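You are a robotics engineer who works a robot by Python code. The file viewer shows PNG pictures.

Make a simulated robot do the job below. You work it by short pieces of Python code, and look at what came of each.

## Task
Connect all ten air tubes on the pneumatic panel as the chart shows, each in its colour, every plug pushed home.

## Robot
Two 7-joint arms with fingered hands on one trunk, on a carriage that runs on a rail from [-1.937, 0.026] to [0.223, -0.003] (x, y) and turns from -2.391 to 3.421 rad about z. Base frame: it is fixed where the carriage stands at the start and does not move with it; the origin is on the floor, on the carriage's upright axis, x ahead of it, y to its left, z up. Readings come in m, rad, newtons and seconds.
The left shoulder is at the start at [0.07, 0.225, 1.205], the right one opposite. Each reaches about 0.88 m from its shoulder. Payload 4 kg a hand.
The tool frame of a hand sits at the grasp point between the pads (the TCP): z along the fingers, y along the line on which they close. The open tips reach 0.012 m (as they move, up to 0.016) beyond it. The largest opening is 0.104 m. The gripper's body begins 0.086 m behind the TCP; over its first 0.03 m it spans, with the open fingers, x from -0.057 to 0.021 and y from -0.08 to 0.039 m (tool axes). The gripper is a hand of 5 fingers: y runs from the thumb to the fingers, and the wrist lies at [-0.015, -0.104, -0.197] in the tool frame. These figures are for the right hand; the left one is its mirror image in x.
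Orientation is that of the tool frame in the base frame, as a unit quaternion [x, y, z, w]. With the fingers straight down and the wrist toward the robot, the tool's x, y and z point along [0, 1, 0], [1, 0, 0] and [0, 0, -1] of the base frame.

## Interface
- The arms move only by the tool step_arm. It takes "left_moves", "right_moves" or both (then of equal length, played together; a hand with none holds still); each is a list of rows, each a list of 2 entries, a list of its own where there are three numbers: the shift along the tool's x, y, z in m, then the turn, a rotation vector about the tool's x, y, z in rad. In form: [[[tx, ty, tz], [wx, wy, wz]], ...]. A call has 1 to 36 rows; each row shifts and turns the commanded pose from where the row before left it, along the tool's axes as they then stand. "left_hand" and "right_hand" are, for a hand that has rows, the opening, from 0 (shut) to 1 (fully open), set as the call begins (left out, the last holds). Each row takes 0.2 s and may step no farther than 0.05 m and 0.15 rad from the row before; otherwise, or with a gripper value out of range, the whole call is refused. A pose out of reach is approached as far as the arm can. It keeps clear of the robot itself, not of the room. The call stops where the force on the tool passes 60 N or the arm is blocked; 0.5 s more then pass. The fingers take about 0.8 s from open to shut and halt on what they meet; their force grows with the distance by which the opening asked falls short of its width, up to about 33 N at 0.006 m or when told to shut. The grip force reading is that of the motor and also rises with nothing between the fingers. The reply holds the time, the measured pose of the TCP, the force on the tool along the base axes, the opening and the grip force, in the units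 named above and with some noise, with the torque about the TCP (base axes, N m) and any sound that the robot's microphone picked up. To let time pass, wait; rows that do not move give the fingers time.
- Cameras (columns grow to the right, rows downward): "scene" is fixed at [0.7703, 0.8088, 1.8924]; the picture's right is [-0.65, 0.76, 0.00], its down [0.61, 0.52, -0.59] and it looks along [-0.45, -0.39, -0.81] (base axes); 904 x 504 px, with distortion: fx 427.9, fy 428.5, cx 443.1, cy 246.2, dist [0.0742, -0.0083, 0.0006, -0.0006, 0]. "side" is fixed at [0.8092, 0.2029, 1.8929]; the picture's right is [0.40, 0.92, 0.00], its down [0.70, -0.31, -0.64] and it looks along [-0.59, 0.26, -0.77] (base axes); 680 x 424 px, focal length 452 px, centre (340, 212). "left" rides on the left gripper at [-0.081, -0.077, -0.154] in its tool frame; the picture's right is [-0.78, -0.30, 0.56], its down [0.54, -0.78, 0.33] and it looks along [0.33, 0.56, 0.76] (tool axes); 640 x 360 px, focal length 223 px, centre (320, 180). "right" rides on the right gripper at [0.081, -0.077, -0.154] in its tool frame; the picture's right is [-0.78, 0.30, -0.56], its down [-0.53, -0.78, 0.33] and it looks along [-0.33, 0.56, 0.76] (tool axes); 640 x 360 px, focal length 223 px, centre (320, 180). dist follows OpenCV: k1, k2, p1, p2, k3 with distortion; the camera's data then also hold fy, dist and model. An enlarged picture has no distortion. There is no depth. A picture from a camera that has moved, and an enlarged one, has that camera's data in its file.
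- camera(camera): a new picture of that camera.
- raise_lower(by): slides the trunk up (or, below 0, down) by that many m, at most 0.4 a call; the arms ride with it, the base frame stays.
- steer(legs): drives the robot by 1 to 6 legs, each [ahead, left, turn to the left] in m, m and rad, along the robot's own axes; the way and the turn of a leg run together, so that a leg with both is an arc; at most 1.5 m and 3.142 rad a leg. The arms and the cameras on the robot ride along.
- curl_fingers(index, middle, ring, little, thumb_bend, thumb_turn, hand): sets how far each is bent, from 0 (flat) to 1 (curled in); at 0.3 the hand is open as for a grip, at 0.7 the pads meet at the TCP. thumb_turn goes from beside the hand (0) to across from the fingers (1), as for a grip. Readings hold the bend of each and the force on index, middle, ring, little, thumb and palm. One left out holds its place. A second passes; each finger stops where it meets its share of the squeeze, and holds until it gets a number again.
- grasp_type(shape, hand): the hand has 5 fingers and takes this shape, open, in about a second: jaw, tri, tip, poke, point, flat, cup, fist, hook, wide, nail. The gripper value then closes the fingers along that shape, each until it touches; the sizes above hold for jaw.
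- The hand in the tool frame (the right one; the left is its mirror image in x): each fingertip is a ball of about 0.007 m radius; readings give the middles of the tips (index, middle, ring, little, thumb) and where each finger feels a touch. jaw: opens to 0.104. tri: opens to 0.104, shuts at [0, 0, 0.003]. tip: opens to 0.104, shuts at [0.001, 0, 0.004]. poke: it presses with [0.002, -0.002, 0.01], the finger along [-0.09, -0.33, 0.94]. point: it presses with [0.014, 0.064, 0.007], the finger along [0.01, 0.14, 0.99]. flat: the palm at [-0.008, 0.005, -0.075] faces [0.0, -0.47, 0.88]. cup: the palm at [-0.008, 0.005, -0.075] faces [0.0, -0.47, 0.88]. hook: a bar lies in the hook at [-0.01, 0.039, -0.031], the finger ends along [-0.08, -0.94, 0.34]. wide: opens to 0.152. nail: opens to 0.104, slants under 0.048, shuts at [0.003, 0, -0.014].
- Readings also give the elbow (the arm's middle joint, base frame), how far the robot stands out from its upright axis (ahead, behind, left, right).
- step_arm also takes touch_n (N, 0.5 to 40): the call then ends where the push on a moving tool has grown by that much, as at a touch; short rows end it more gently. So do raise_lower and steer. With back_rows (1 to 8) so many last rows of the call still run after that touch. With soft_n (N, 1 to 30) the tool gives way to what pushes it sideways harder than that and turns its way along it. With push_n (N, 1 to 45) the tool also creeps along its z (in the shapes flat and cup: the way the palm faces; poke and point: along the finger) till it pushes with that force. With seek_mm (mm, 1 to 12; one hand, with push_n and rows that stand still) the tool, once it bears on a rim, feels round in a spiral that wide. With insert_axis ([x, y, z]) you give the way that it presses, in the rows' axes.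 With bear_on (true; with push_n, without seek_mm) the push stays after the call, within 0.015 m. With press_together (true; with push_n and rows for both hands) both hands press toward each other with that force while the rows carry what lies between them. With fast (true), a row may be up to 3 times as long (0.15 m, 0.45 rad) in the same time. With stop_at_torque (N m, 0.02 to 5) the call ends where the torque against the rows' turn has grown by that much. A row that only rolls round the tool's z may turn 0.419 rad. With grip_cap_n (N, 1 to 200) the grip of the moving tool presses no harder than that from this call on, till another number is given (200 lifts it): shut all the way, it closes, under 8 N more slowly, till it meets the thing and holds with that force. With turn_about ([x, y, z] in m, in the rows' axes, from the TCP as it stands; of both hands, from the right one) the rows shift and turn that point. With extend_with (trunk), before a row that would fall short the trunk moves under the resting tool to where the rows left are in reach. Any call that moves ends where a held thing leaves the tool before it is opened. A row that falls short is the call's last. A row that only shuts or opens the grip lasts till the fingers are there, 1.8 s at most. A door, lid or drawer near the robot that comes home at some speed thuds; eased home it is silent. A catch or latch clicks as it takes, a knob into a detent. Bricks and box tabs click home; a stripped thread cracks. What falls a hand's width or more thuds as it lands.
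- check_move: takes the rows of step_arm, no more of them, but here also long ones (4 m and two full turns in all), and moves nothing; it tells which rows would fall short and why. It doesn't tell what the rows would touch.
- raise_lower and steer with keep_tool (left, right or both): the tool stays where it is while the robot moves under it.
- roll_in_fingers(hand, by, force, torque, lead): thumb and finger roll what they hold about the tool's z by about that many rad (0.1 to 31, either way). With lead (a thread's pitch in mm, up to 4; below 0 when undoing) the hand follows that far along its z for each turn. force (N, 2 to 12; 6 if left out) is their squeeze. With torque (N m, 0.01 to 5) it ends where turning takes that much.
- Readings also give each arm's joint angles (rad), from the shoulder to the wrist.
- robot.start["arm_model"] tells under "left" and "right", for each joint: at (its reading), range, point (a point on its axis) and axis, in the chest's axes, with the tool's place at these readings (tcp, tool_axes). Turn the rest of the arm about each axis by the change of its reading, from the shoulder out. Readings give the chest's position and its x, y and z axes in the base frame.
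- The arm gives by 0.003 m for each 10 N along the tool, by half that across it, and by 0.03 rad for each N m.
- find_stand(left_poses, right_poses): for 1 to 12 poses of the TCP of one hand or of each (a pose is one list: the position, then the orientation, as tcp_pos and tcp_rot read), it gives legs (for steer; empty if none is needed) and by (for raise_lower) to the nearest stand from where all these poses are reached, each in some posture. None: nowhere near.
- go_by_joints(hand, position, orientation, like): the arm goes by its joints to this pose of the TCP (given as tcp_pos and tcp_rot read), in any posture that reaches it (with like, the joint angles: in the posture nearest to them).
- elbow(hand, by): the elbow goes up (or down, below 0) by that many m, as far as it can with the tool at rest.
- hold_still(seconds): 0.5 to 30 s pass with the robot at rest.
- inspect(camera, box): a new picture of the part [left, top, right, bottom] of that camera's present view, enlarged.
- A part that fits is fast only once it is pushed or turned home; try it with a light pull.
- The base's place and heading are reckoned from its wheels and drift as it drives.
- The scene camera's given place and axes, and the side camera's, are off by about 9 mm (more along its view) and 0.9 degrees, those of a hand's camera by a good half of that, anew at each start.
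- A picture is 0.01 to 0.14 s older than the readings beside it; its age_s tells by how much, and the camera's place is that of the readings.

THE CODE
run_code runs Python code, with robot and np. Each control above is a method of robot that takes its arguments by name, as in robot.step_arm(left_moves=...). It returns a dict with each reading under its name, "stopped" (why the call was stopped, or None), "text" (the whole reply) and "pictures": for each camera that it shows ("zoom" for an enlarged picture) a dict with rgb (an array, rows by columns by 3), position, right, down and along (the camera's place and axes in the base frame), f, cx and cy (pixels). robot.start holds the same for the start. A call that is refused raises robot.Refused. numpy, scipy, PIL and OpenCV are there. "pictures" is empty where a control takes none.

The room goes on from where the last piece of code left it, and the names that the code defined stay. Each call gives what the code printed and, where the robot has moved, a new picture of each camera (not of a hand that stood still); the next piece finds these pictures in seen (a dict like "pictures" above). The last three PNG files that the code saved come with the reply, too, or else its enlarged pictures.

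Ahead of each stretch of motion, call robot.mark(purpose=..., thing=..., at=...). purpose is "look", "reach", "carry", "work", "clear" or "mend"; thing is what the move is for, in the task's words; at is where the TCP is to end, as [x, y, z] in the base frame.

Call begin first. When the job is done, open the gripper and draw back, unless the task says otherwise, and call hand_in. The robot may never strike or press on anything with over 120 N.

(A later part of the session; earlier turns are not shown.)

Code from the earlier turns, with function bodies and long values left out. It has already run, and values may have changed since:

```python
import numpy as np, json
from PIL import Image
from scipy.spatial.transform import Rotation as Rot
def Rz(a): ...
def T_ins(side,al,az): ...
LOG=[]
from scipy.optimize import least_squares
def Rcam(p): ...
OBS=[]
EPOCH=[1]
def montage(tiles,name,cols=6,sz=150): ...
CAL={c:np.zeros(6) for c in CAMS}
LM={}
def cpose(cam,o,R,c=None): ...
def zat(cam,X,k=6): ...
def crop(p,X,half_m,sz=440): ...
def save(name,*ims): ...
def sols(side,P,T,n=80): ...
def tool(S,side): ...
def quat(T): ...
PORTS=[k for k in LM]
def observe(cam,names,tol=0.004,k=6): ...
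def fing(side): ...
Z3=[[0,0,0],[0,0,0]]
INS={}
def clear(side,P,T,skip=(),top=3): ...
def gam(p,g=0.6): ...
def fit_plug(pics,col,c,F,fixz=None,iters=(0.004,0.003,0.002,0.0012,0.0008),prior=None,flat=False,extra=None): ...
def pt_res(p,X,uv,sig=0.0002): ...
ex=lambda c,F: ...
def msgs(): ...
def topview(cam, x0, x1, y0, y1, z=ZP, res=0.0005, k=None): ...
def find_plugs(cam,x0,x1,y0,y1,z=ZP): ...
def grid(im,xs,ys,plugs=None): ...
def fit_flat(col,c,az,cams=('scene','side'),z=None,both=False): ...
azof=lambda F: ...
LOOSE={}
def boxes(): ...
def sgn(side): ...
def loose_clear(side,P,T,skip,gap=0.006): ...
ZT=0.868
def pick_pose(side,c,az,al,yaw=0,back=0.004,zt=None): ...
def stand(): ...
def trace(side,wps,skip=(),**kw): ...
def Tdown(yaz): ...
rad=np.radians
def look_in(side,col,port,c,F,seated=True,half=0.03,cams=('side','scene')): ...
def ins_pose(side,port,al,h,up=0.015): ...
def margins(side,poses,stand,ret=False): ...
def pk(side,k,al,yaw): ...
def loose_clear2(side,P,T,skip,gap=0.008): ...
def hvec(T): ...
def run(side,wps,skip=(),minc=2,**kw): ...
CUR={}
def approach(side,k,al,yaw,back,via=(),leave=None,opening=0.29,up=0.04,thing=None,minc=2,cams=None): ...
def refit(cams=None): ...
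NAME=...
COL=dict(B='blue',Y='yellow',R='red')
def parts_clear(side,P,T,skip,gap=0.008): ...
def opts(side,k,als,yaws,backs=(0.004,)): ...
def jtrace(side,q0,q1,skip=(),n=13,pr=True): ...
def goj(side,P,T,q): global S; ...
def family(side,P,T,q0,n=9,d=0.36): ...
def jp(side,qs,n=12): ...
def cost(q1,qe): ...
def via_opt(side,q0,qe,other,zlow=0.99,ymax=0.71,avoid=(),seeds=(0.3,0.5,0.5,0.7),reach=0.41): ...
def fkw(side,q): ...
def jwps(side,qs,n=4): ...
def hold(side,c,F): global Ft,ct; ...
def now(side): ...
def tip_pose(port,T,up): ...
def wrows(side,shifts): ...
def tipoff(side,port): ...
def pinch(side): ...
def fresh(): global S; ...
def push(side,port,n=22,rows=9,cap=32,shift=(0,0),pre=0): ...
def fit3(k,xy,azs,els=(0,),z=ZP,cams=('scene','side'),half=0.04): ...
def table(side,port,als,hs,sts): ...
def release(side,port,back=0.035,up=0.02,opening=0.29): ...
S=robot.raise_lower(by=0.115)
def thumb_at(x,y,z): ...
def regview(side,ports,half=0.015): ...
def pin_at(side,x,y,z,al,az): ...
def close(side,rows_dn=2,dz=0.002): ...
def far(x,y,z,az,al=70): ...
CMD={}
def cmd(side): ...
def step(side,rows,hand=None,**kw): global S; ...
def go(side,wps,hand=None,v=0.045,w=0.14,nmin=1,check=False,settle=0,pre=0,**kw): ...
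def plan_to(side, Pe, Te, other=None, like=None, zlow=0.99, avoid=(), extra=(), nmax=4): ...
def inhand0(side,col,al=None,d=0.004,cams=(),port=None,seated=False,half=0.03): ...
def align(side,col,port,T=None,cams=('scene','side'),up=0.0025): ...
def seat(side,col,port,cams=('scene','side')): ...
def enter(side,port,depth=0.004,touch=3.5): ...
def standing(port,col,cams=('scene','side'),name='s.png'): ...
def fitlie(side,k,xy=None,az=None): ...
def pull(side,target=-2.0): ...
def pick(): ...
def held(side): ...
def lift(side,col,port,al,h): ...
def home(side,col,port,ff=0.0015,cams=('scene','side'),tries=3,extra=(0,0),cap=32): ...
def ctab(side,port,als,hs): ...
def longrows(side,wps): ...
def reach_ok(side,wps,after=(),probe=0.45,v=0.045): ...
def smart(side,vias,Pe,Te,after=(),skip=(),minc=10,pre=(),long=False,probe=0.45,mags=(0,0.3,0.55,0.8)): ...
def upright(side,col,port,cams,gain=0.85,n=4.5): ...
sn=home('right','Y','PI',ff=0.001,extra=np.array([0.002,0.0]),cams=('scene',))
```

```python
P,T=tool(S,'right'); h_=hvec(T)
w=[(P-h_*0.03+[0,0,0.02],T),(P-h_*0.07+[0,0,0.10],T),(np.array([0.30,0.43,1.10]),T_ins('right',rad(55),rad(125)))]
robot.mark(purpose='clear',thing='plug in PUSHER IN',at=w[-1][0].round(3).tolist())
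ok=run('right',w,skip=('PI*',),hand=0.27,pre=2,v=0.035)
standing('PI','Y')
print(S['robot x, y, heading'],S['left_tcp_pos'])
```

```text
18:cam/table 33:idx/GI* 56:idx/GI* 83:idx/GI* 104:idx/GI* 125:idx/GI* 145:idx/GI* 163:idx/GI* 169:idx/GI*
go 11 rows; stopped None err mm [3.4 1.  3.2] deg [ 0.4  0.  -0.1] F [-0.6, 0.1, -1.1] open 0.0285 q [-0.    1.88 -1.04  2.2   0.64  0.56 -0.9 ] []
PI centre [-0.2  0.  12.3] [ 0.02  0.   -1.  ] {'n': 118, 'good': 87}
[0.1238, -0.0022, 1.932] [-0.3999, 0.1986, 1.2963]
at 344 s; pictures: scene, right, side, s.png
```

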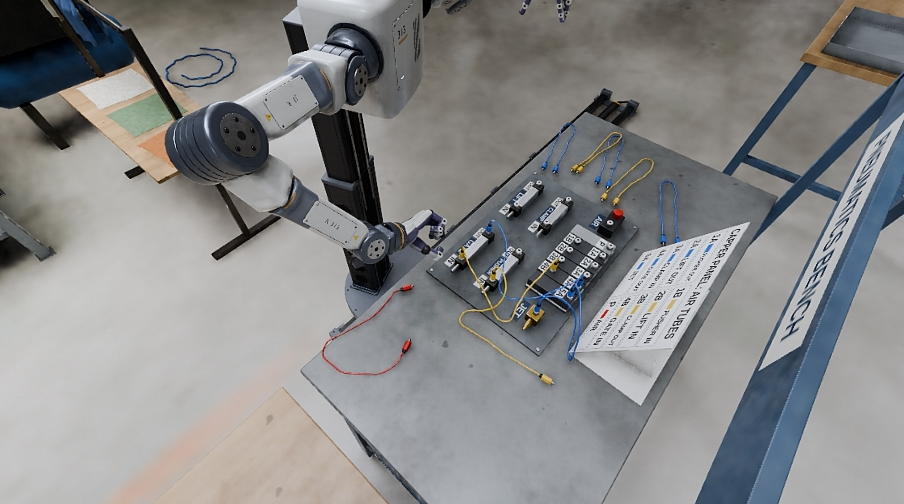

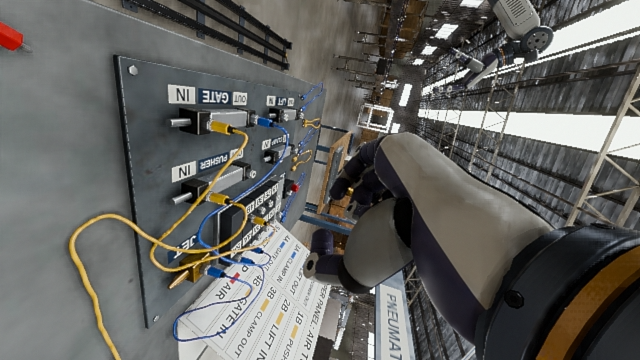

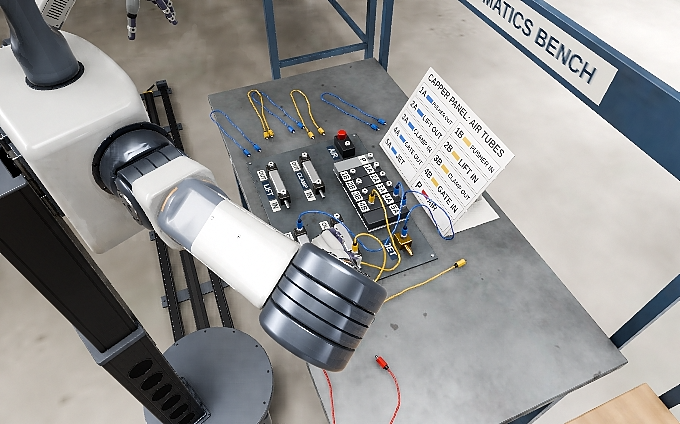

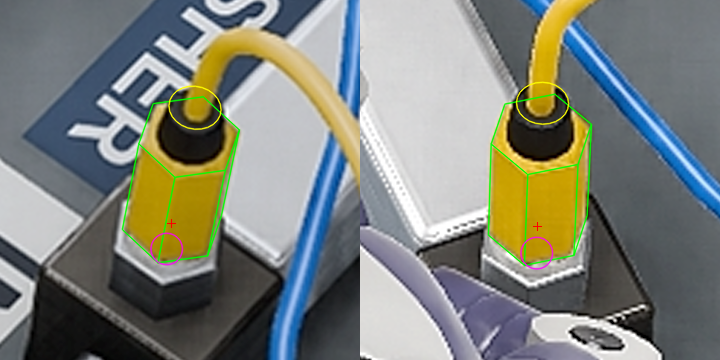

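```python
print(CAL,EPOCH)
import collections; print(collections.Counter((o['cam'],o['epoch'],tuple(np.round(o['o'],2))) for o in OBS)); print(list(LM))
```

```text
{'scene': array([-0.0004, -0.0018, -0.0134,  0.0083,  0.011 , -0.0032]), 'side': array([-0.0013,  0.    ,  0.0002, -0.0059, -0.0008, -0.011 ]), 'right': array([-0.0021,  0.001 ,  0.0002, -0.0054, -0.0048, -0.0015]), 'left': array([ 0.0006, -0.0009, -0.0033, -0.0022,  0.0017, -0.0039])} [1]
Counter({('scene', 1, (np.float64(0.77), np.float64(0.81), np.float64(1.89))): 20, ('side', 1, (np.float64(0.81), np.float64(0.2), np.float64(1.89))): 20, ('right', 1, (np.float64(-0.2), np.float64(0.48), np.float64(1.44))): 12, ('right', 1, (np.float64(0.44), np.float64(0.56), np.float64(1.13))): 11, ('left', 1, (np.float64(-0.3), np.float64(0.16), np.float64(1.34))): 5, ('right', 1, (np.float64(0.41), np.float64(0.57), np.float64(1.04))): 4, ('right', 1, (np.float64(0.27), np.float64(0.62), np.float64(0.96))): 4})
['A1', 'A2', 'A3', 'A4', 'A5', 'AIR', 'B1', 'B2', 'B3', 'B4', 'CI', 'CO', 'GI', 'GO', 'JET', 'LI', 'LO', 'P', 'PI', 'PO']
at 344 s; pictures: none, as the robot has not moved
```

```python
WC={1:np.zeros(4)}   # per stand: dx,dy,dz,dtheta
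def Wm(e=None):
    w=WC[EPOCH[0] if e is None else e]; return Rz(w[3]),w[:3]
def tool(S,side):
    R,t=Wm(); return R@np.array(S[side+'_tcp_pos'])+t,R@Rot.from_quat(S[side+'_tcp_rot']).as_matrix()
def chest(S):
    R,t=Wm(); return R@np.array(S['chest position'])+t,R@Rot.from_matrix(np.array(S['chest axes']).T).as_matrix()
def cal(cam,p):
    o,R=cpose(cam,np.array(p['position'],float),Rcam(p))
    if cam in('left','right'): Rw,t=Wm(); o=Rw@o+t; R=Rw@R
    q=dict(p); q.update(position=o,right=R[:,0],down=R[:,1],along=R[:,2],cam=cam); return q
def goj(side,P,T,q):
    global S
    R,t=Wm(); S=robot.go_by_joints(hand=side,position=list(map(float,R.T@(P-t))),orientation=quat(R.T@T),like=list(map(float,q))); LOG.append(S); p,t_=tool(S,side); CMD.pop(side,None)
    print('goj',S['stopped'],np.round((p-P)*1e3,1),np.round(S[side+'_joint angles'],2),S[side+'_opening'],S[side+'_finger forces'],msgs()); return not S['stopped']
def BA2(free=('left',)):
    ob=[o for o in OBS if o['cam'] in('left','right')]; eps=sorted({o['epoch'] for o in ob}-{1}); key=lambda o:(o['cam'],o['epoch'])+tuple(np.round(o['o'],2))
    shots=sorted({key(o) for o in ob}); si=np.array([shots.index(key(o)) for o in ob]); ci=np.array([o['cam']=='right' for o in ob]).astype(int); ei=np.array([([1]+eps).index(o['epoch']) for o in ob])
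    O=np.array([o['o'] for o in ob]); RR=np.array([o['R'] for o in ob]); XY=np.array([o['xy'] for o in ob]); X=np.array([LM[o['name']] for o in ob]); sg=np.hypot(0.0006,0.0003/np.linalg.norm(X-O,axis=1))
    x0=np.r_[CAL['left'],np.ravel([WC[e] for e in eps]),np.zeros(6*len(shots))]; ne=len(eps)
    def res(x):
        C=np.array([x[:6],CAL['right']]); W=np.r_[np.zeros((1,4)),x[6:6+4*ne].reshape(-1,4)]; D=x[6+4*ne:].reshape(-1,6); c=C[ci]+D[si]; w=W[ei]
        Xr=Rot.from_rotvec(np.c_[np.zeros((len(w),2)),-w[:,3]]).apply(X-w[:,:3]); v=np.einsum('nji,nj->ni',RR,Xr-O)-c[:,:3]; v=Rot.from_rotvec(c[:,3:]).inv().apply(v)
        return np.r_[((v[:,:2]/v[:,2:]-XY)/sg[:,None]).ravel(),x[:6]/[.003,.003,.004,.005,.005,.005],(W[1:]/[0.01,0.004,0.0015,0.02]).ravel(),(D/np.array([.0007]*3+[.002]*3)).ravel()]
    s=least_squares(res,x0,x_scale=0.001,loss='soft_l1',f_scale=2); CAL['left']=s.x[:6]; sd=np.sqrt(np.diag(np.linalg.inv(s.jac.T@s.jac)))
    for i,e in enumerate(eps): WC[e]=s.x[6+4*i:10+4*i]
    CMD.clear(); print('left',CAL['left'],'sd',sd[:6],'W',{e:WC[e] for e in eps},'sd',sd[6:6+4*ne],'rms',np.round(np.sqrt((s.fun[:2*len(ob)]**2).mean()),2))
def sight(side,tol=0.004,name='o.png',maxd=0.75):
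    P,T=tool(S,side); t=observe(side,[k for k in PORTS if k not in INS and np.linalg.norm(LM[k]-P)<maxd],tol=tol)
    if t and name: montage(t,name,cols=7,sz=130)
    return len(t)
n0=len(OBS); sight('left'); print(len(OBS)-n0)
```

```text
8
at 344 s; pictures: o.png
```

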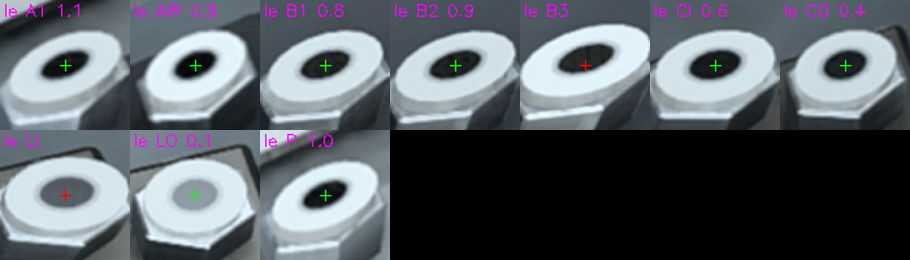

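```python
BA2()
def steer_to(x,th):
    global S
    x0,y0,t0=S['robot x, y, heading']; d=th-t0; tm=t0+d/2; L=(x-x0)/(np.sinc(d/2/np.pi)); v=Rz(-tm)@np.array([L,-0.0134*L,0])
    S=robot.steer(legs=[[float(v[0]),float(v[1]),float(d)]]); LOG.append(S); CMD.clear(); e=max(WC)+1; WC[e]=WC[EPOCH[0]].copy(); EPOCH[0]=e
    print(S['stopped'],S['robot x, y, heading'],msgs(),S['left_tcp_pos'],S['right_tcp_pos'])
robot.mark(purpose='reach',thing='blue air tube plug on the left',at=[-0.28,0.8,0.88])
steer_to(-0.1,1.02)
S=robot.grasp_type(shape='nail',hand='left'); LOG.append(S)
n0=len(OBS); sight('left',tol=0.010); print(len(OBS)-n0); BA2()
```

```text
left [ 0.0009 -0.0014 -0.003  -0.0025  0.0017 -0.0027] sd [0.001  0.0011 0.0013 0.0018 0.0023 0.002 ] W {} sd [] rms 0.16
None [-0.1001, 0.0013, 1.006] [] [-0.2523, 0.5409, 1.2969] [0.355, 0.1168, 1.1034]
12
left [ 0.0009 -0.0016 -0.0033 -0.0029  0.0011 -0.0021] sd [0.001  0.001  0.0011 0.0017 0.002  0.0018] W {2: array([-0.0019, -0.0009, -0.    , -0.0009])} sd [0.0019 0.0014 0.001  0.0026] rms 0.16
at 348 s; pictures: scene, right, left, side, o.png
```

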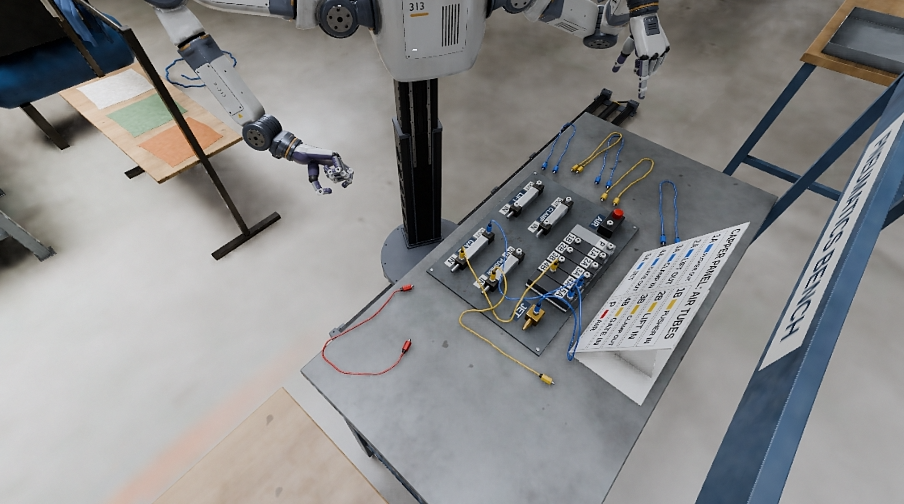

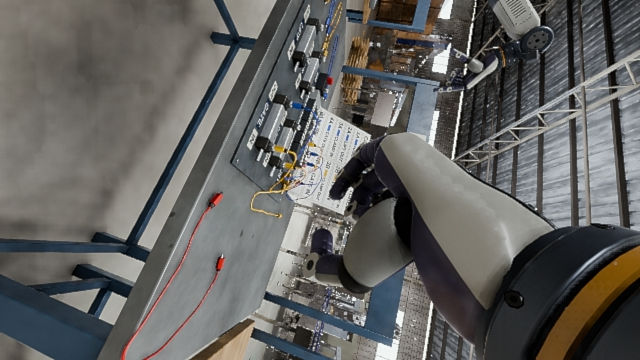

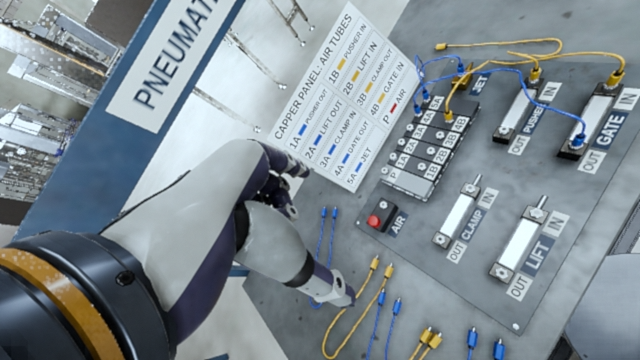

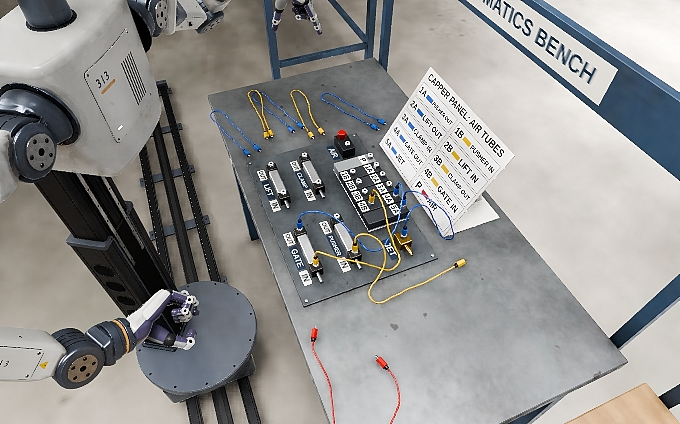

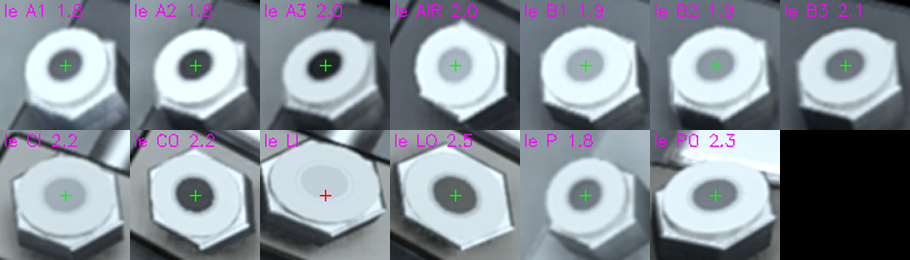

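```python
for k in ['B3a','B3b','Y3a','Y3b','B4a','B4b','Y4a','Y4b','B5a','B5b']:
    c,F=LOOSE[k]; fit3(k,c[:2],azof(F))
im,xs,ys=topview('scene',-0.72,0.12,0.28,0.92,res=0.0007); save('t.png',grid(im,xs,ys,{k:v for k,v in LOOSE.items() if v[0][0]<0}))
```

```text
B3a [-0.3254  0.3594  0.8655] az 16 el -3 {'n': 134, 'good': 71}
B3b [-0.3356  0.398   0.8655] az 16 el -4 {'n': 136, 'good': 76}
Y3a [-0.3844  0.4452  0.8662] az 353 el -2 {'n': 130, 'good': 71}
Y3b [-0.388   0.4625  0.8665] az 359 el -4 {'n': 127, 'good': 84}
B4a [-0.3816  0.5344  0.8658] az 13 el -3 {'n': 136, 'good': 87}
B4b [-0.3876  0.572   0.8666] az 15 el 1 {'n': 132, 'good': 90}
Y4a [-0.326   0.5878  0.866 ] az 8 el -3 {'n': 135, 'good': 65}
Y4b [-0.3319  0.6273  0.8655] az 9 el -2 {'n': 136, 'good': 54}
B5a [-0.2786  0.8064  0.867 ] az 25 el -1 {'n': 139, 'good': 96}
B5b [-0.295   0.8425  0.8674] az 23 el 1 {'n': 107, 'good': 81}
at 348 s; pictures: t.png
```

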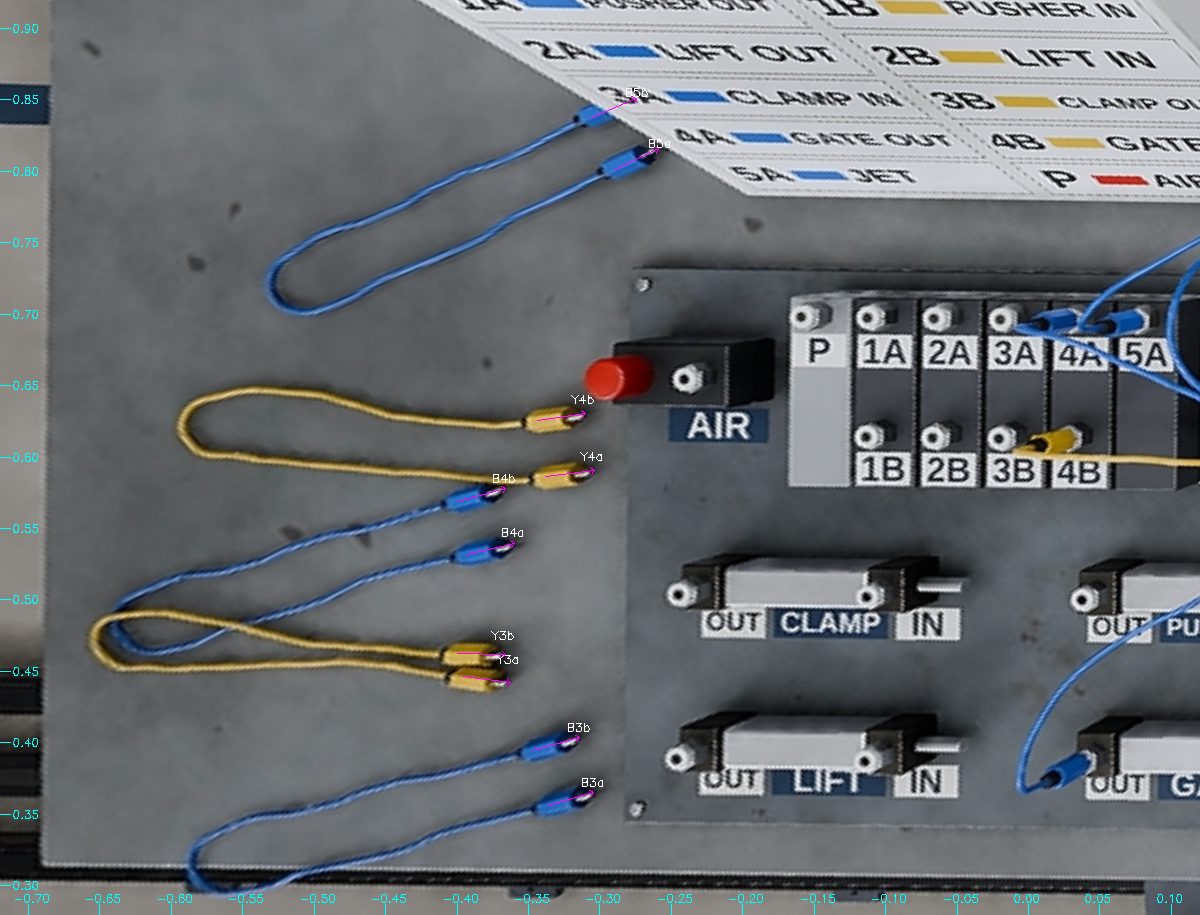

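```python
INS0=dict(INS)
for p_ in('B3','B2','B1','CO','LI'): INS[p_]='Y'
sts=[(-0.1,1.0,1.3),(-0.1,1.0,1.22),(-0.25,1.0,1.25),(-0.2,1.2,1.25)]
for p_ in('A3','A2','A1','P'):
    hs=range(10,60,5); ctab('left',p_,(50,58,66),hs)
    for s in sts: print('      ',s,np.round(margins('left',[ins_pose('left',p_,56,h,0.017) for h in hs],s),1))
    INS[p_]='B'
INS.clear(); INS.update(INS0)
```

```text
left A3 50 10:12 15:11 20:11 25:11 30:11 35:11 40:11 45:11 50:10 55:7i/A4*
left A3 58 10:11 15:11 20:10 25:10 30:10 35:8 40:7p/B2* 45:6p/B2* 50:6i/B3* 55:3p/B3*
left A3 66 10:11 15:10 20:10 25:9 30:-1c/air 35:-2c/air 40:-1p/B2* 45:-2p/B2* 50:-1p/B2* 55:-5c/man
       (-0.1, 1.0, 1.3) [0.3 0.5 0.7 0.8 0.9 1.  1.1 1.2 1.2 1.1]
       (-0.1, 1.0, 1.22) [0.6 0.7 0.9 1.  1.1 1.1 1.2 1.1 1.1 1. ]
       (-0.25, 1.0, 1.25) [-1.  -1.   0.3  0.6  0.7  0.8  0.9  1.   1.   1. ]
       (-0.2, 1.2, 1.25) [-1.  -1.  -1.  -1.   0.4  0.6  0.8  0.8  0.8  0.8]
left A2 50 10:12 15:11 20:11 25:11 30:11 35:11 40:11 45:11 50:10 55:7i/A3*
left A2 58 10:11 15:11 20:10 25:10 30:4c/BUT 35:1c/BUT 40:3c/BUT 45:6p/B1* 50:6i/B2* 55:3p/B2*
left A2 66 10:11 15:10 20:10 25:8 30:-4c/BUT 35:-10c/BUT 40:-12c/AIR 45:-7c/AIR 50:-1p/B1* 55:-3p/B2*
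       (-0.1, 1.0, 1.3) [0.4 0.6 0.7 0.9 1.  1.1 1.2 1.2 1.2 1.1]
       (-0.1, 1.0, 1.22) [0.6 0.7 0.8 0.9 1.  1.1 1.2 1.1 1.  1. ]
       (-0.25, 1.0, 1.25) [-1.   0.4  0.6  0.7  0.9  1.   1.1  1.1  1.1  1.2]
       (-0.2, 1.2, 1.25) [-1.  -1.  -1.   0.4  0.6  0.8  0.9  0.9  0.9  1. ]
left A1 50 10:12 15:11 20:11 25:11 30:11 35:11 40:11 45:11 50:10 55:7i/A2*
left A1 58 10:11 15:11 20:10 25:10 30:4c/BUT 35:-1c/BUT 40:-2c/BUT 45:-1c/BUT 50:6i/B1* 55:3p/B1*
left A1 66 10:11 15:10 20:10 25:9 30:-5c/BUT 35:-18c/BUT 40:-21c/BUT 45:-16c/BUT 50:0c/BUT 55:-3p/B1*
       (-0.1, 1.0, 1.3) [0.4 0.6 0.7 0.8 1.  1.1 1.2 1.2 1.2 1.1]
       (-0.1, 1.0, 1.22) [0.5 0.6 0.8 0.9 1.  1.1 1.1 1.1 1.  0.9]
       (-0.25, 1.0, 1.25) [0.3 0.6 0.7 0.9 1.  1.1 1.1 1.2 1.2 1.1]
       (-0.2, 1.2, 1.25) [-1.  -1.   0.4  0.6  0.7  0.9  1.   1.   1.   1.1]
left P 50 10:19 15:19 20:19 25:19 30:19 35:17 40:15 45:13 50:10 55:7i/A1*
left P 58 10:19 15:19 20:19 25:19 30:19 35:19 40:16 45:13 50:10 55:7i/A1*
left P 66 10:18 15:18 20:18 25:18 30:18 35:18 40:16 45:13 50:10 55:7i/A1*
       (-0.1, 1.0, 1.3) [0.4 0.5 0.7 0.8 0.9 1.  1.1 1.2 1.2 1.1]
       (-0.1, 1.0, 1.22) [0.5 0.6 0.7 0.8 0.9 1.  1.1 1.1 1.  0.9]
       (-0.25, 1.0, 1.25) [0.5 0.7 0.8 0.9 1.  1.1 1.2 1.2 1.1 1.1]
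       (-0.2, 1.2, 1.25) [-1.   0.2  0.5  0.7  0.8  0.9  1.   1.1  1.1  1.2]
at 348 s; pictures: none, as the robot has not moved
```

```python
opts('left','Y4b',(60,64),(-35,-28,-20,0,20,28),(0.004,))
print([clear('left',*pk('left','Y4b',62,y),top=4) for y in(-28,28)])
ctab('left','B3',(55,62,70),range(20,55,5)); print(margins('left',[ins_pose('left','B3',62,h,0.017) for h in range(20,55,5)],stand()))
print(S['left_joint angles'],S['left_fingertips'])
for y in(-28,28):
    for q,e in sols('left',*pk('left','Y4b',62,y),200): print(y,np.round(q,2),np.round(e,2))
for q,e in sols('left',*ins_pose('left','B3',62,36,0.036),200): print(np.round(q,2),np.round(e,2))
```

```text
60 0.004 [(-35, {'thumb/B4b': 3, 'thumb/Y4a': 3}), (-28, {'thumb/Y4a': 0}), (-20, {'thumb/Y4a': -4}), (0, {'thumb/Y4a': -8}), (20, {'thumb/Y4a': -8}), (28, {'thumb/Y4a': -7})]
64 0.004 [(-35, {'thumb/B4b': 3, 'thumb/Y4a': 3}), (-28, {'thumb/Y4a': 0}), (-20, {'thumb/Y4a': -4}), (0, {'thumb/Y4a': -8}), (20, {'thumb/Y4a': -8}), (28, {'thumb/Y4a': -6})]
[[(1, 'thumb', 'table'), (2, 'idx', 'table'), (2, 'ring', 'table'), (5, 'lit', 'table')], [(1, 'thumb', 'table'), (2, 'idx', 'table'), (2, 'ring', 'table'), (5, 'lit', 'table')]]
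left B3 55 20:19 25:19 30:19 35:19 40:16 45:13 50:10
left B3 62 20:6c/AIR 25:12 30:18 35:18 40:16 45:13 50:10
left B3 70 20:-12c/air 25:-5c/air 30:11 35:9 40:6c/man 45:7c/man 50:-2c/cyl
[0.7535 0.8634 0.9587 1.0432 1.1187 1.1863 1.2317]
[-0.115, 1.068, 0.787, 2.33, 1.283, -1.785, 0.372] [[-0.0005, 0.0582, 0.002], [0.0089, -0.0023, -0.0458], [0.0254, -0.007, -0.0527], [0.0377, -0.009, -0.0556], [0.0001, -0.0595, 0.0032]]
-28 [ 0.08  1.18 -0.93  1.07  0.04  0.43  1.78] [-0.5   0.37  1.27]
-28 [-0.14  0.56  0.47  1.07 -1.73  0.95  2.48] [-0.42  0.26  1.13]
-28 [ 0.22  0.25  1.16  1.07  0.7  -1.37 -0.91] [-0.3  0.3  1.1]
-28 [ 0.68  1.22 -1.87  1.06 -2.31 -0.52 -1.82] [-0.47  0.42  1.31]
-28 [0.97 0.4  2.38 1.07 2.54 1.41 1.44] [-0.24  0.47  1.23]
-28 [-0.13  0.56  0.47  1.07  1.41 -0.95 -0.66] [-0.42  0.26  1.13]
28 [-0.37  0.52  0.21  1.51  0.03 -0.59  1.51] [-0.45  0.2   1.14]
28 [ 0.26 -0.19  1.29  1.51  0.27 -0.8  -0.13] [-0.17  0.23  1.09]
28 [ 0.9   1.19 -2.15  1.51 -0.27 -0.79 -2.97] [-0.46  0.43  1.32]
28 [-0.22  0.16  0.59  1.51  0.2  -0.64  0.81] [-0.34  0.17  1.09]
[ 1.24  0.75 -2.29  1.17 -2.37 -0.75  2.41] [-0.31  0.5   1.32]
[ 0.32  0.55 -0.37  1.17 -1.26  0.96  0.31] [-0.34  0.36  1.14]
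[ 0.6   0.8  -1.08  1.17 -0.53  0.69  0.01] [-0.37  0.43  1.22]
[ 1.28 -0.11  2.38  1.17  2.35  1.66 -0.74] [-0.06  0.44  1.3 ]
[ 0.27  0.38 -0.07  1.17  1.59 -1.15 -2.8 ] [-0.3   0.33  1.12]
[ 1.22 -0.16  2.25  1.17 -0.67 -1.71  2.46] [-0.05  0.42  1.29]
at 348 s; pictures: none, as the robot has not moved
```

```python
def reach(side,k,al,yaw,back,vias,leave=None,opening=0.27,up=0.035,cams=None,minc=8,long=False):
    c,F=LOOSE[k]; Pp,Tp=pick_pose(side,c,rad(azof(F)),rad(al),rad(yaw),back,zt=ZT+0.001); P,T=tool(S,side); pre=[]; skip=()
    if leave: pre=[(P-hvec(T)*leave[1]+[0,0,leave[2]],T)]; skip=(leave[0]+'*',)
    w=smart(side,vias,Pp+[0,0,up],Tp,after=[(Pp,Tp)],skip=skip,minc=minc,pre=pre,long=long)
    if not w: return False
    if leave: robot.mark(purpose='clear',thing='plug in port '+NAME[leave[0]],at=pre[0][0].round(3).tolist()); step(side,[Z3]*2,hand=opening)
    robot.mark(purpose='reach',thing=COL[k[0]]+' air tube plug',at=Pp.round(3).tolist())
    go(side,w,hand=opening,settle=1); CUR.clear(); CUR.update(side=side,k=k,al=al,yaw=yaw,back=back)
    if S['stopped']: return False
    n0=len(OBS); sight(side,name=None,maxd=0.45)
    if len(OBS)-n0>=3: BA2()
    refit(cams or (side,)); return True
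ok=reach('left','Y4b',62,-30,0.003,[((-0.32,0.61,1.06),0.7)],opening=0.25)
print(S['left_fingertips'])
```

```text
path: turn 0.52 bulge 0.00 at 0, clearance 37
go 12 rows; stopped None err mm [ 0.6 -0.3 -2.3] deg [-0.   0.1 -0.1] F [-0.5, -0.2, -1.0] open 0.0268 q [-0.13  0.52  0.59  1.19  1.28 -1.1  -0.6 ] []
left [ 0.001  -0.0018 -0.0035 -0.003   0.0009 -0.0018] sd [0.0009 0.0009 0.0009 0.0014 0.0016 0.0016] W {2: array([-0.0019, -0.0006,  0.0001, -0.0013])} sd [0.0016 0.0011 0.0009 0.0022] rms 0.16
Y4b [-0.3308  0.627   0.8655] moved [ 1.2 -0.3 -0. ] az 8 el -2 {'n': 51, 'good': 45}
[[-0.0019, 0.0204, -0.0138], [0.0093, -0.0034, -0.0473], [0.0247, -0.0073, -0.0553], [0.0367, -0.0076, -0.0625], [-0.0019, -0.021, -0.0155]]
at 351 s; pictures: scene, left, side, p.png
```

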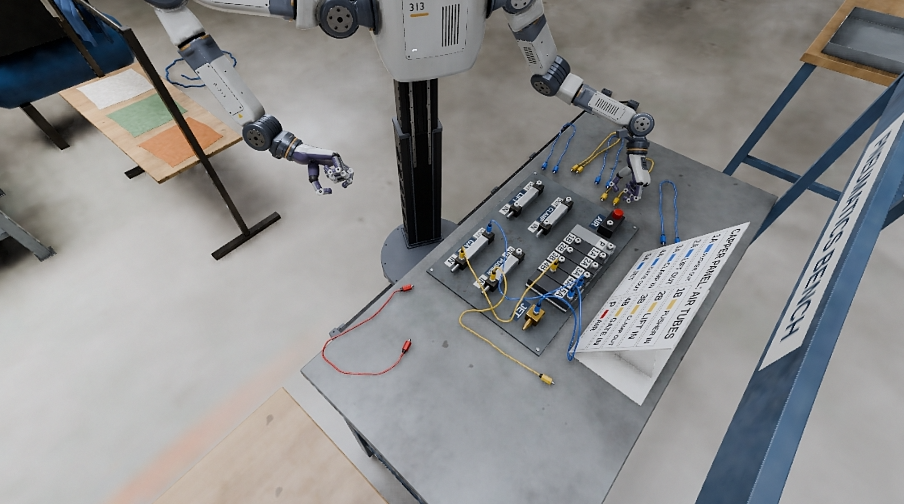

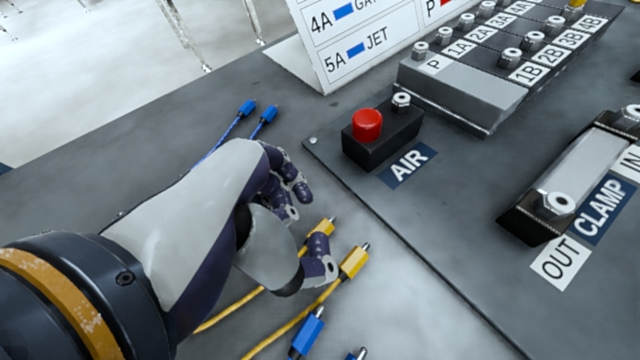

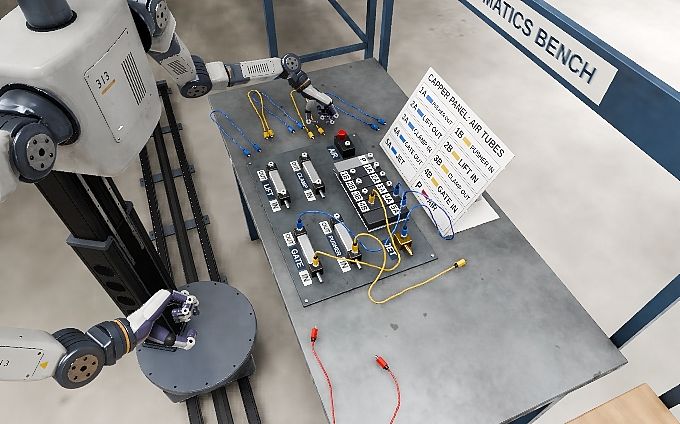

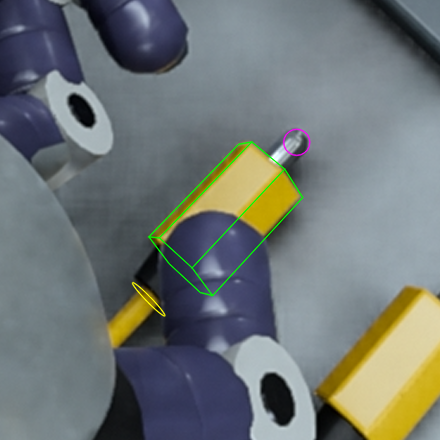

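```python
ok=pick()
c,F=inhand0('left','Y',62,0.003)
if ok: ok=lift('left','Y','B3',62,36); c,F=inhand0('left','Y',62,0.003)
```

```text
go 4 rows; stopped None err mm [-1.   0.9  0.7] deg [-0.   0.2 -0. ] F [-0.2, 0.3, -0.1] open 0.0268 q [-0.08  0.51  0.57  1.07  1.3  -1.07 -0.7 ] []
P [-0.3295  0.6263  0.8555] tips [-0.3263  0.647   0.8686 -0.3425  0.6089  0.8702] touch [[-0.3271, 0.6474, 0.8617], None, None, None, [-0.3428, 0.6055, 0.8611]]
[0.0, -0.8, 3.2]
{'opening': 0.0118, 'finger_force': 4.7, 'finger forces': [6.3, 0.0, 0.0, 0.0, 5.8, 0.0], 'bend': [0.74, 0.99, 1.0, 1.0, 0.5, 1.0], 'touch': [[-0.0021, 0.0093, -0.0123], None, None, None, [-0.0008, -0.009, -0.0148]], 'wrist_force': [-0.5, -0.5, 2.5], 'wrist_torque': [0.01, 0.0, 0.0]} tips [-0.0048, 0.0115, -0.0143] [-0.0036, -0.014, -0.0167] stopped None
P [-0.33    0.6259  0.855 ] tips [-0.3279  0.6375  0.8699 -0.3394  0.6146  0.8715] touch [[-0.3301, 0.636, 0.8669], None, None, None, [-0.3391, 0.6198, 0.8685]]
alpha 63 a_y 0.24 ahead 5.0 mm ct [-0.0075 -0.0007 -0.0109] axis [ 0.99 -0.14  0.01] {'n': 61, 'good': 48}
{'opening': 0.0091, 'finger_force': 5.9, 'finger forces': [4.0, 0.0, 0.0, 0.0, 4.4, 0.0], 'bend': [0.74, 1.0, 1.0, 1.0, 0.5, 1.0], 'touch': [[-0.0028, 0.0063, -0.0114], None, None, None, [-0.0018, -0.0089, -0.013]], 'wrist_force': [0.8, -0.3, 0.0], 'wrist_torque': [-0.03, 0.02, 0.07]} tips [-0.003, 0.0107, -0.0147] [-0.0029, -0.0141, -0.0144] stopped None
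alpha 66 a_y 0.16 ahead 3.4 mm ct [-0.0051 -0.0021 -0.0109] axis [ 0.97 -0.22  0.06] {'n': 55, 'good': 46}
at 356 s; pictures: scene, left, side, p.png
```

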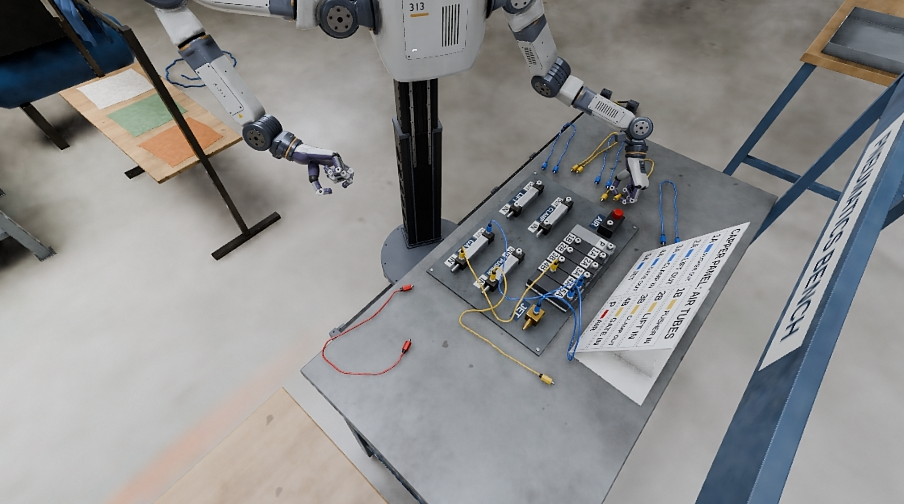

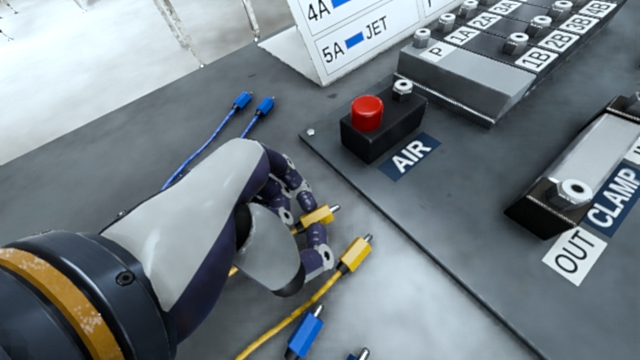

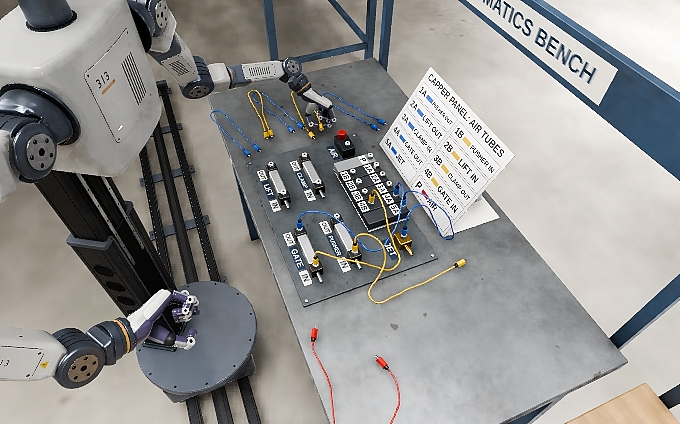

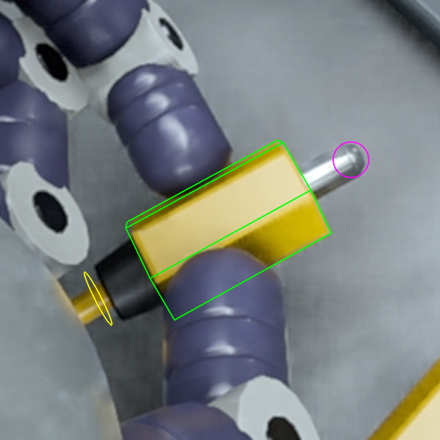

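```python
def carry(side,col,port,al,h,vias,up=0.04,cams=('scene','side'),long=False,minc=10,half=0.14):
    Pe,Te=ins_pose(side,port,al,h,up)
    w=smart(side,vias,Pe,Te,after=[ins_pose(side,port,al,h,0.012)],skip=(port,),long=long,minc=minc)
    if not w: return False
    go(side,w,hand=0,grip_cap_n=24,settle=1); fing(side)
    if S['stopped'] or not held(side): return False
    X=LM[port]+[0,0,0.02]-hvec(Te)*0.05; save('t.png',*[crop(zat(k,X,3),X,half,600) for k in('scene','side')])
    inhand0(side,col,cams=cams,port=port); return True
P,T=tool(S,'left')
ok=carry('left','Y','B3',64,36,[(P+[0.0,-0.01,0.12],0.1),((-0.21,0.59,1.07),0.5),((-0.07,0.59,1.06),0.85),((0.015,0.62,1.0),0.98)])
```

```text
path: turn 2.46 bulge 0.00 at 0, clearance 19
go 23 rows; stopped None err mm [-0.8  1.  -0.6] deg [-0.1 -0.2 -0. ] F [-0.3, -0.2, -0.3] open 0.0068 q [ 0.26  0.3   0.06  1.17  1.51 -1.23 -2.84] []
{'opening': 0.0068, 'finger_force': 10.7, 'finger forces': [11.0, 0.0, 0.1, 0.0, 10.8, 0.0], 'bend': [0.75, 1.0, 1.0, 1.0, 0.5, 1.0], 'touch': [[-0.0049, 0.0046, -0.0089], None, None, None, [-0.0041, -0.0077, -0.0118]], 'wrist_force': [-0.3, -0.2, -0.3], 'wrist_torque': [0.03, -0.01, 0.02]} tips [-0.004, 0.01, -0.0134] [-0.0039, -0.0138, -0.0148] stopped None
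alpha 80 a_y 0.18 ahead 0.7 mm ct [-0.0035 -0.0012 -0.0083] axis [-0.11 -0.31 -0.94] {'n': 121, 'good': 47}
   centre [ 2.8  4.5 35.8] tip [ 0.3 -2.3 15.1] pinch [-2.   1.9 38. ]
at 361 s; pictures: scene, left, side, t.png, p.png
```

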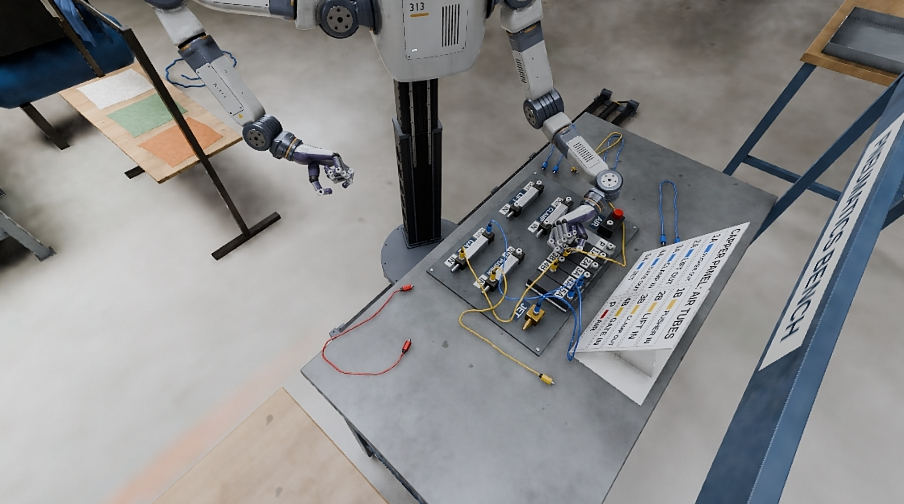

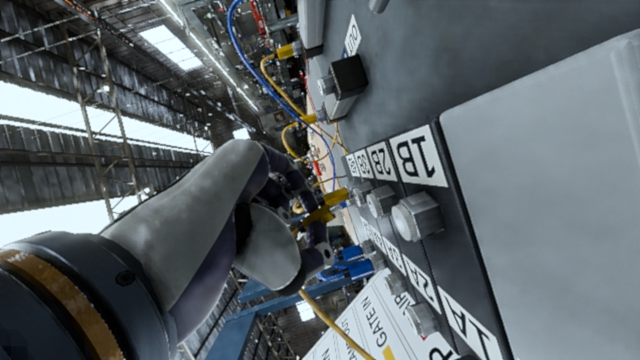

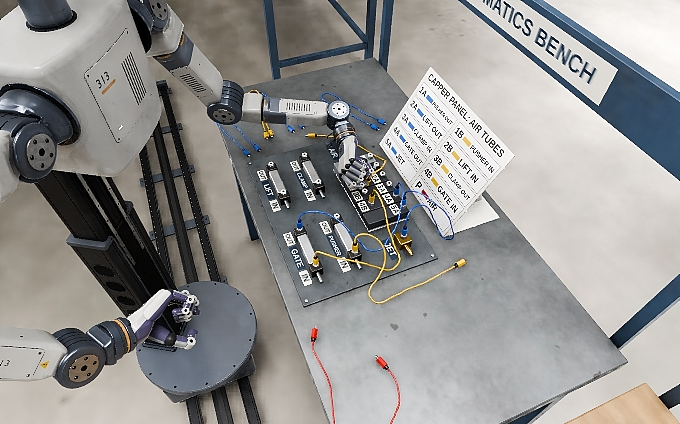

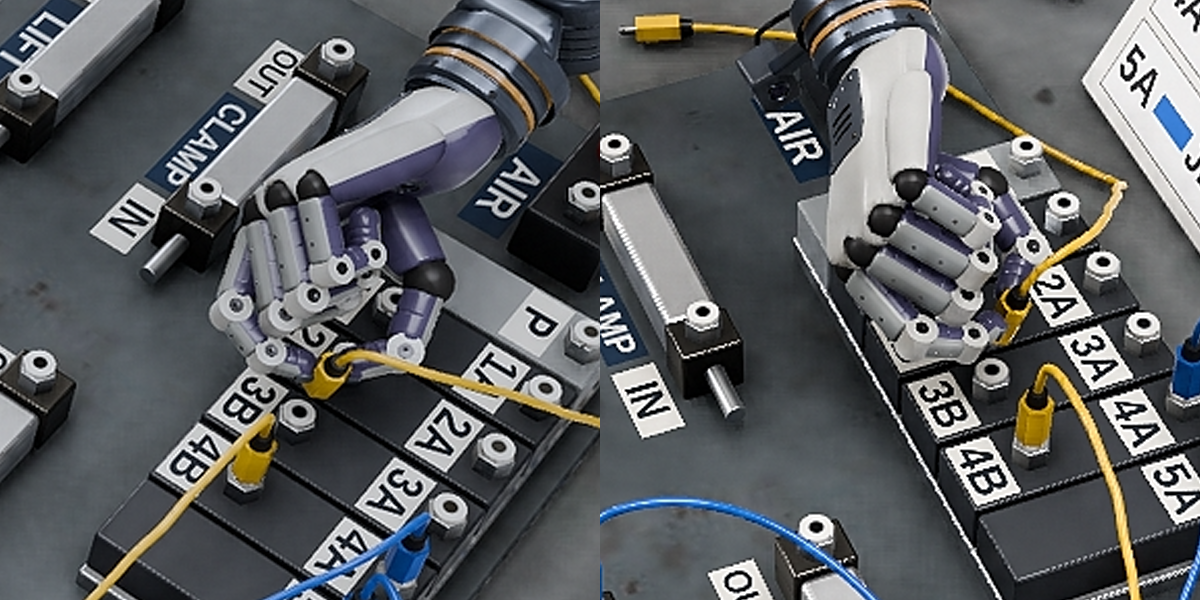

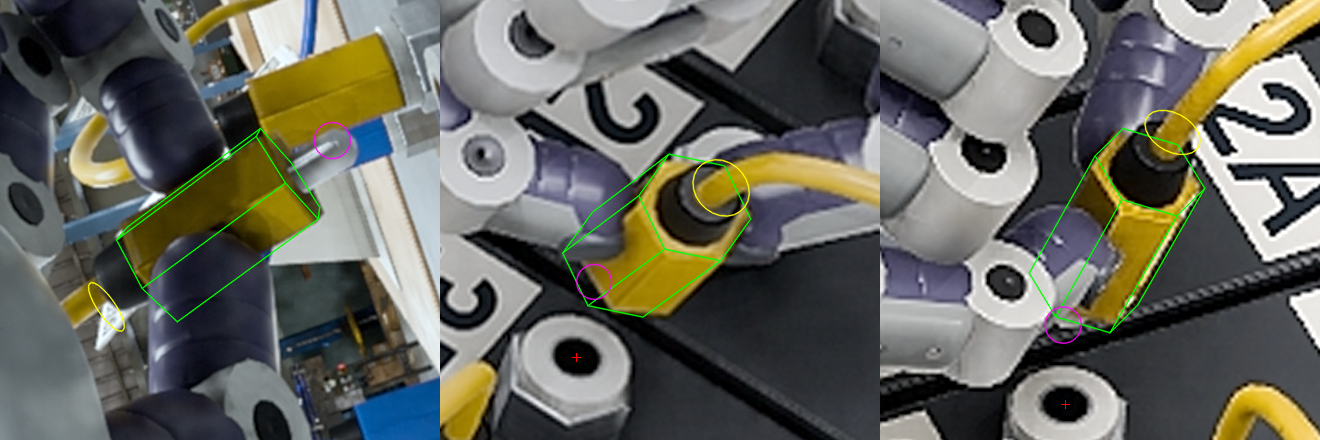

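```python
for k in ('scene','side','left'):
    robot.camera(camera=k)
```

```text
at 361 s; pictures: none, as the robot has not moved
```

```python
im,xs,ys=topview('scene',-0.55,0.55,0.28,0.92,z=0.9,res=0.001)
im2,xs,ys=topview('side',-0.55,0.55,0.28,0.92,z=0.9,res=0.001)
Image.fromarray(np.vstack([grid(im,xs,ys),grid(im2,xs,ys)])).save('t.png')
c,F=inhand0('left','Y',cams=('scene','side'),port='B3')
```

```text
alpha 79 a_y 0.20 ahead 0.8 mm ct [-0.0036 -0.0013 -0.0085] axis [-0.09 -0.32 -0.94] {'n': 124, 'good': 44}
   centre [ 2.6  4.5 35.9] tip [ 0.6 -2.5 15.1] pinch [-2.   1.9 38. ]
at 361 s; pictures: t.png, p.png
```

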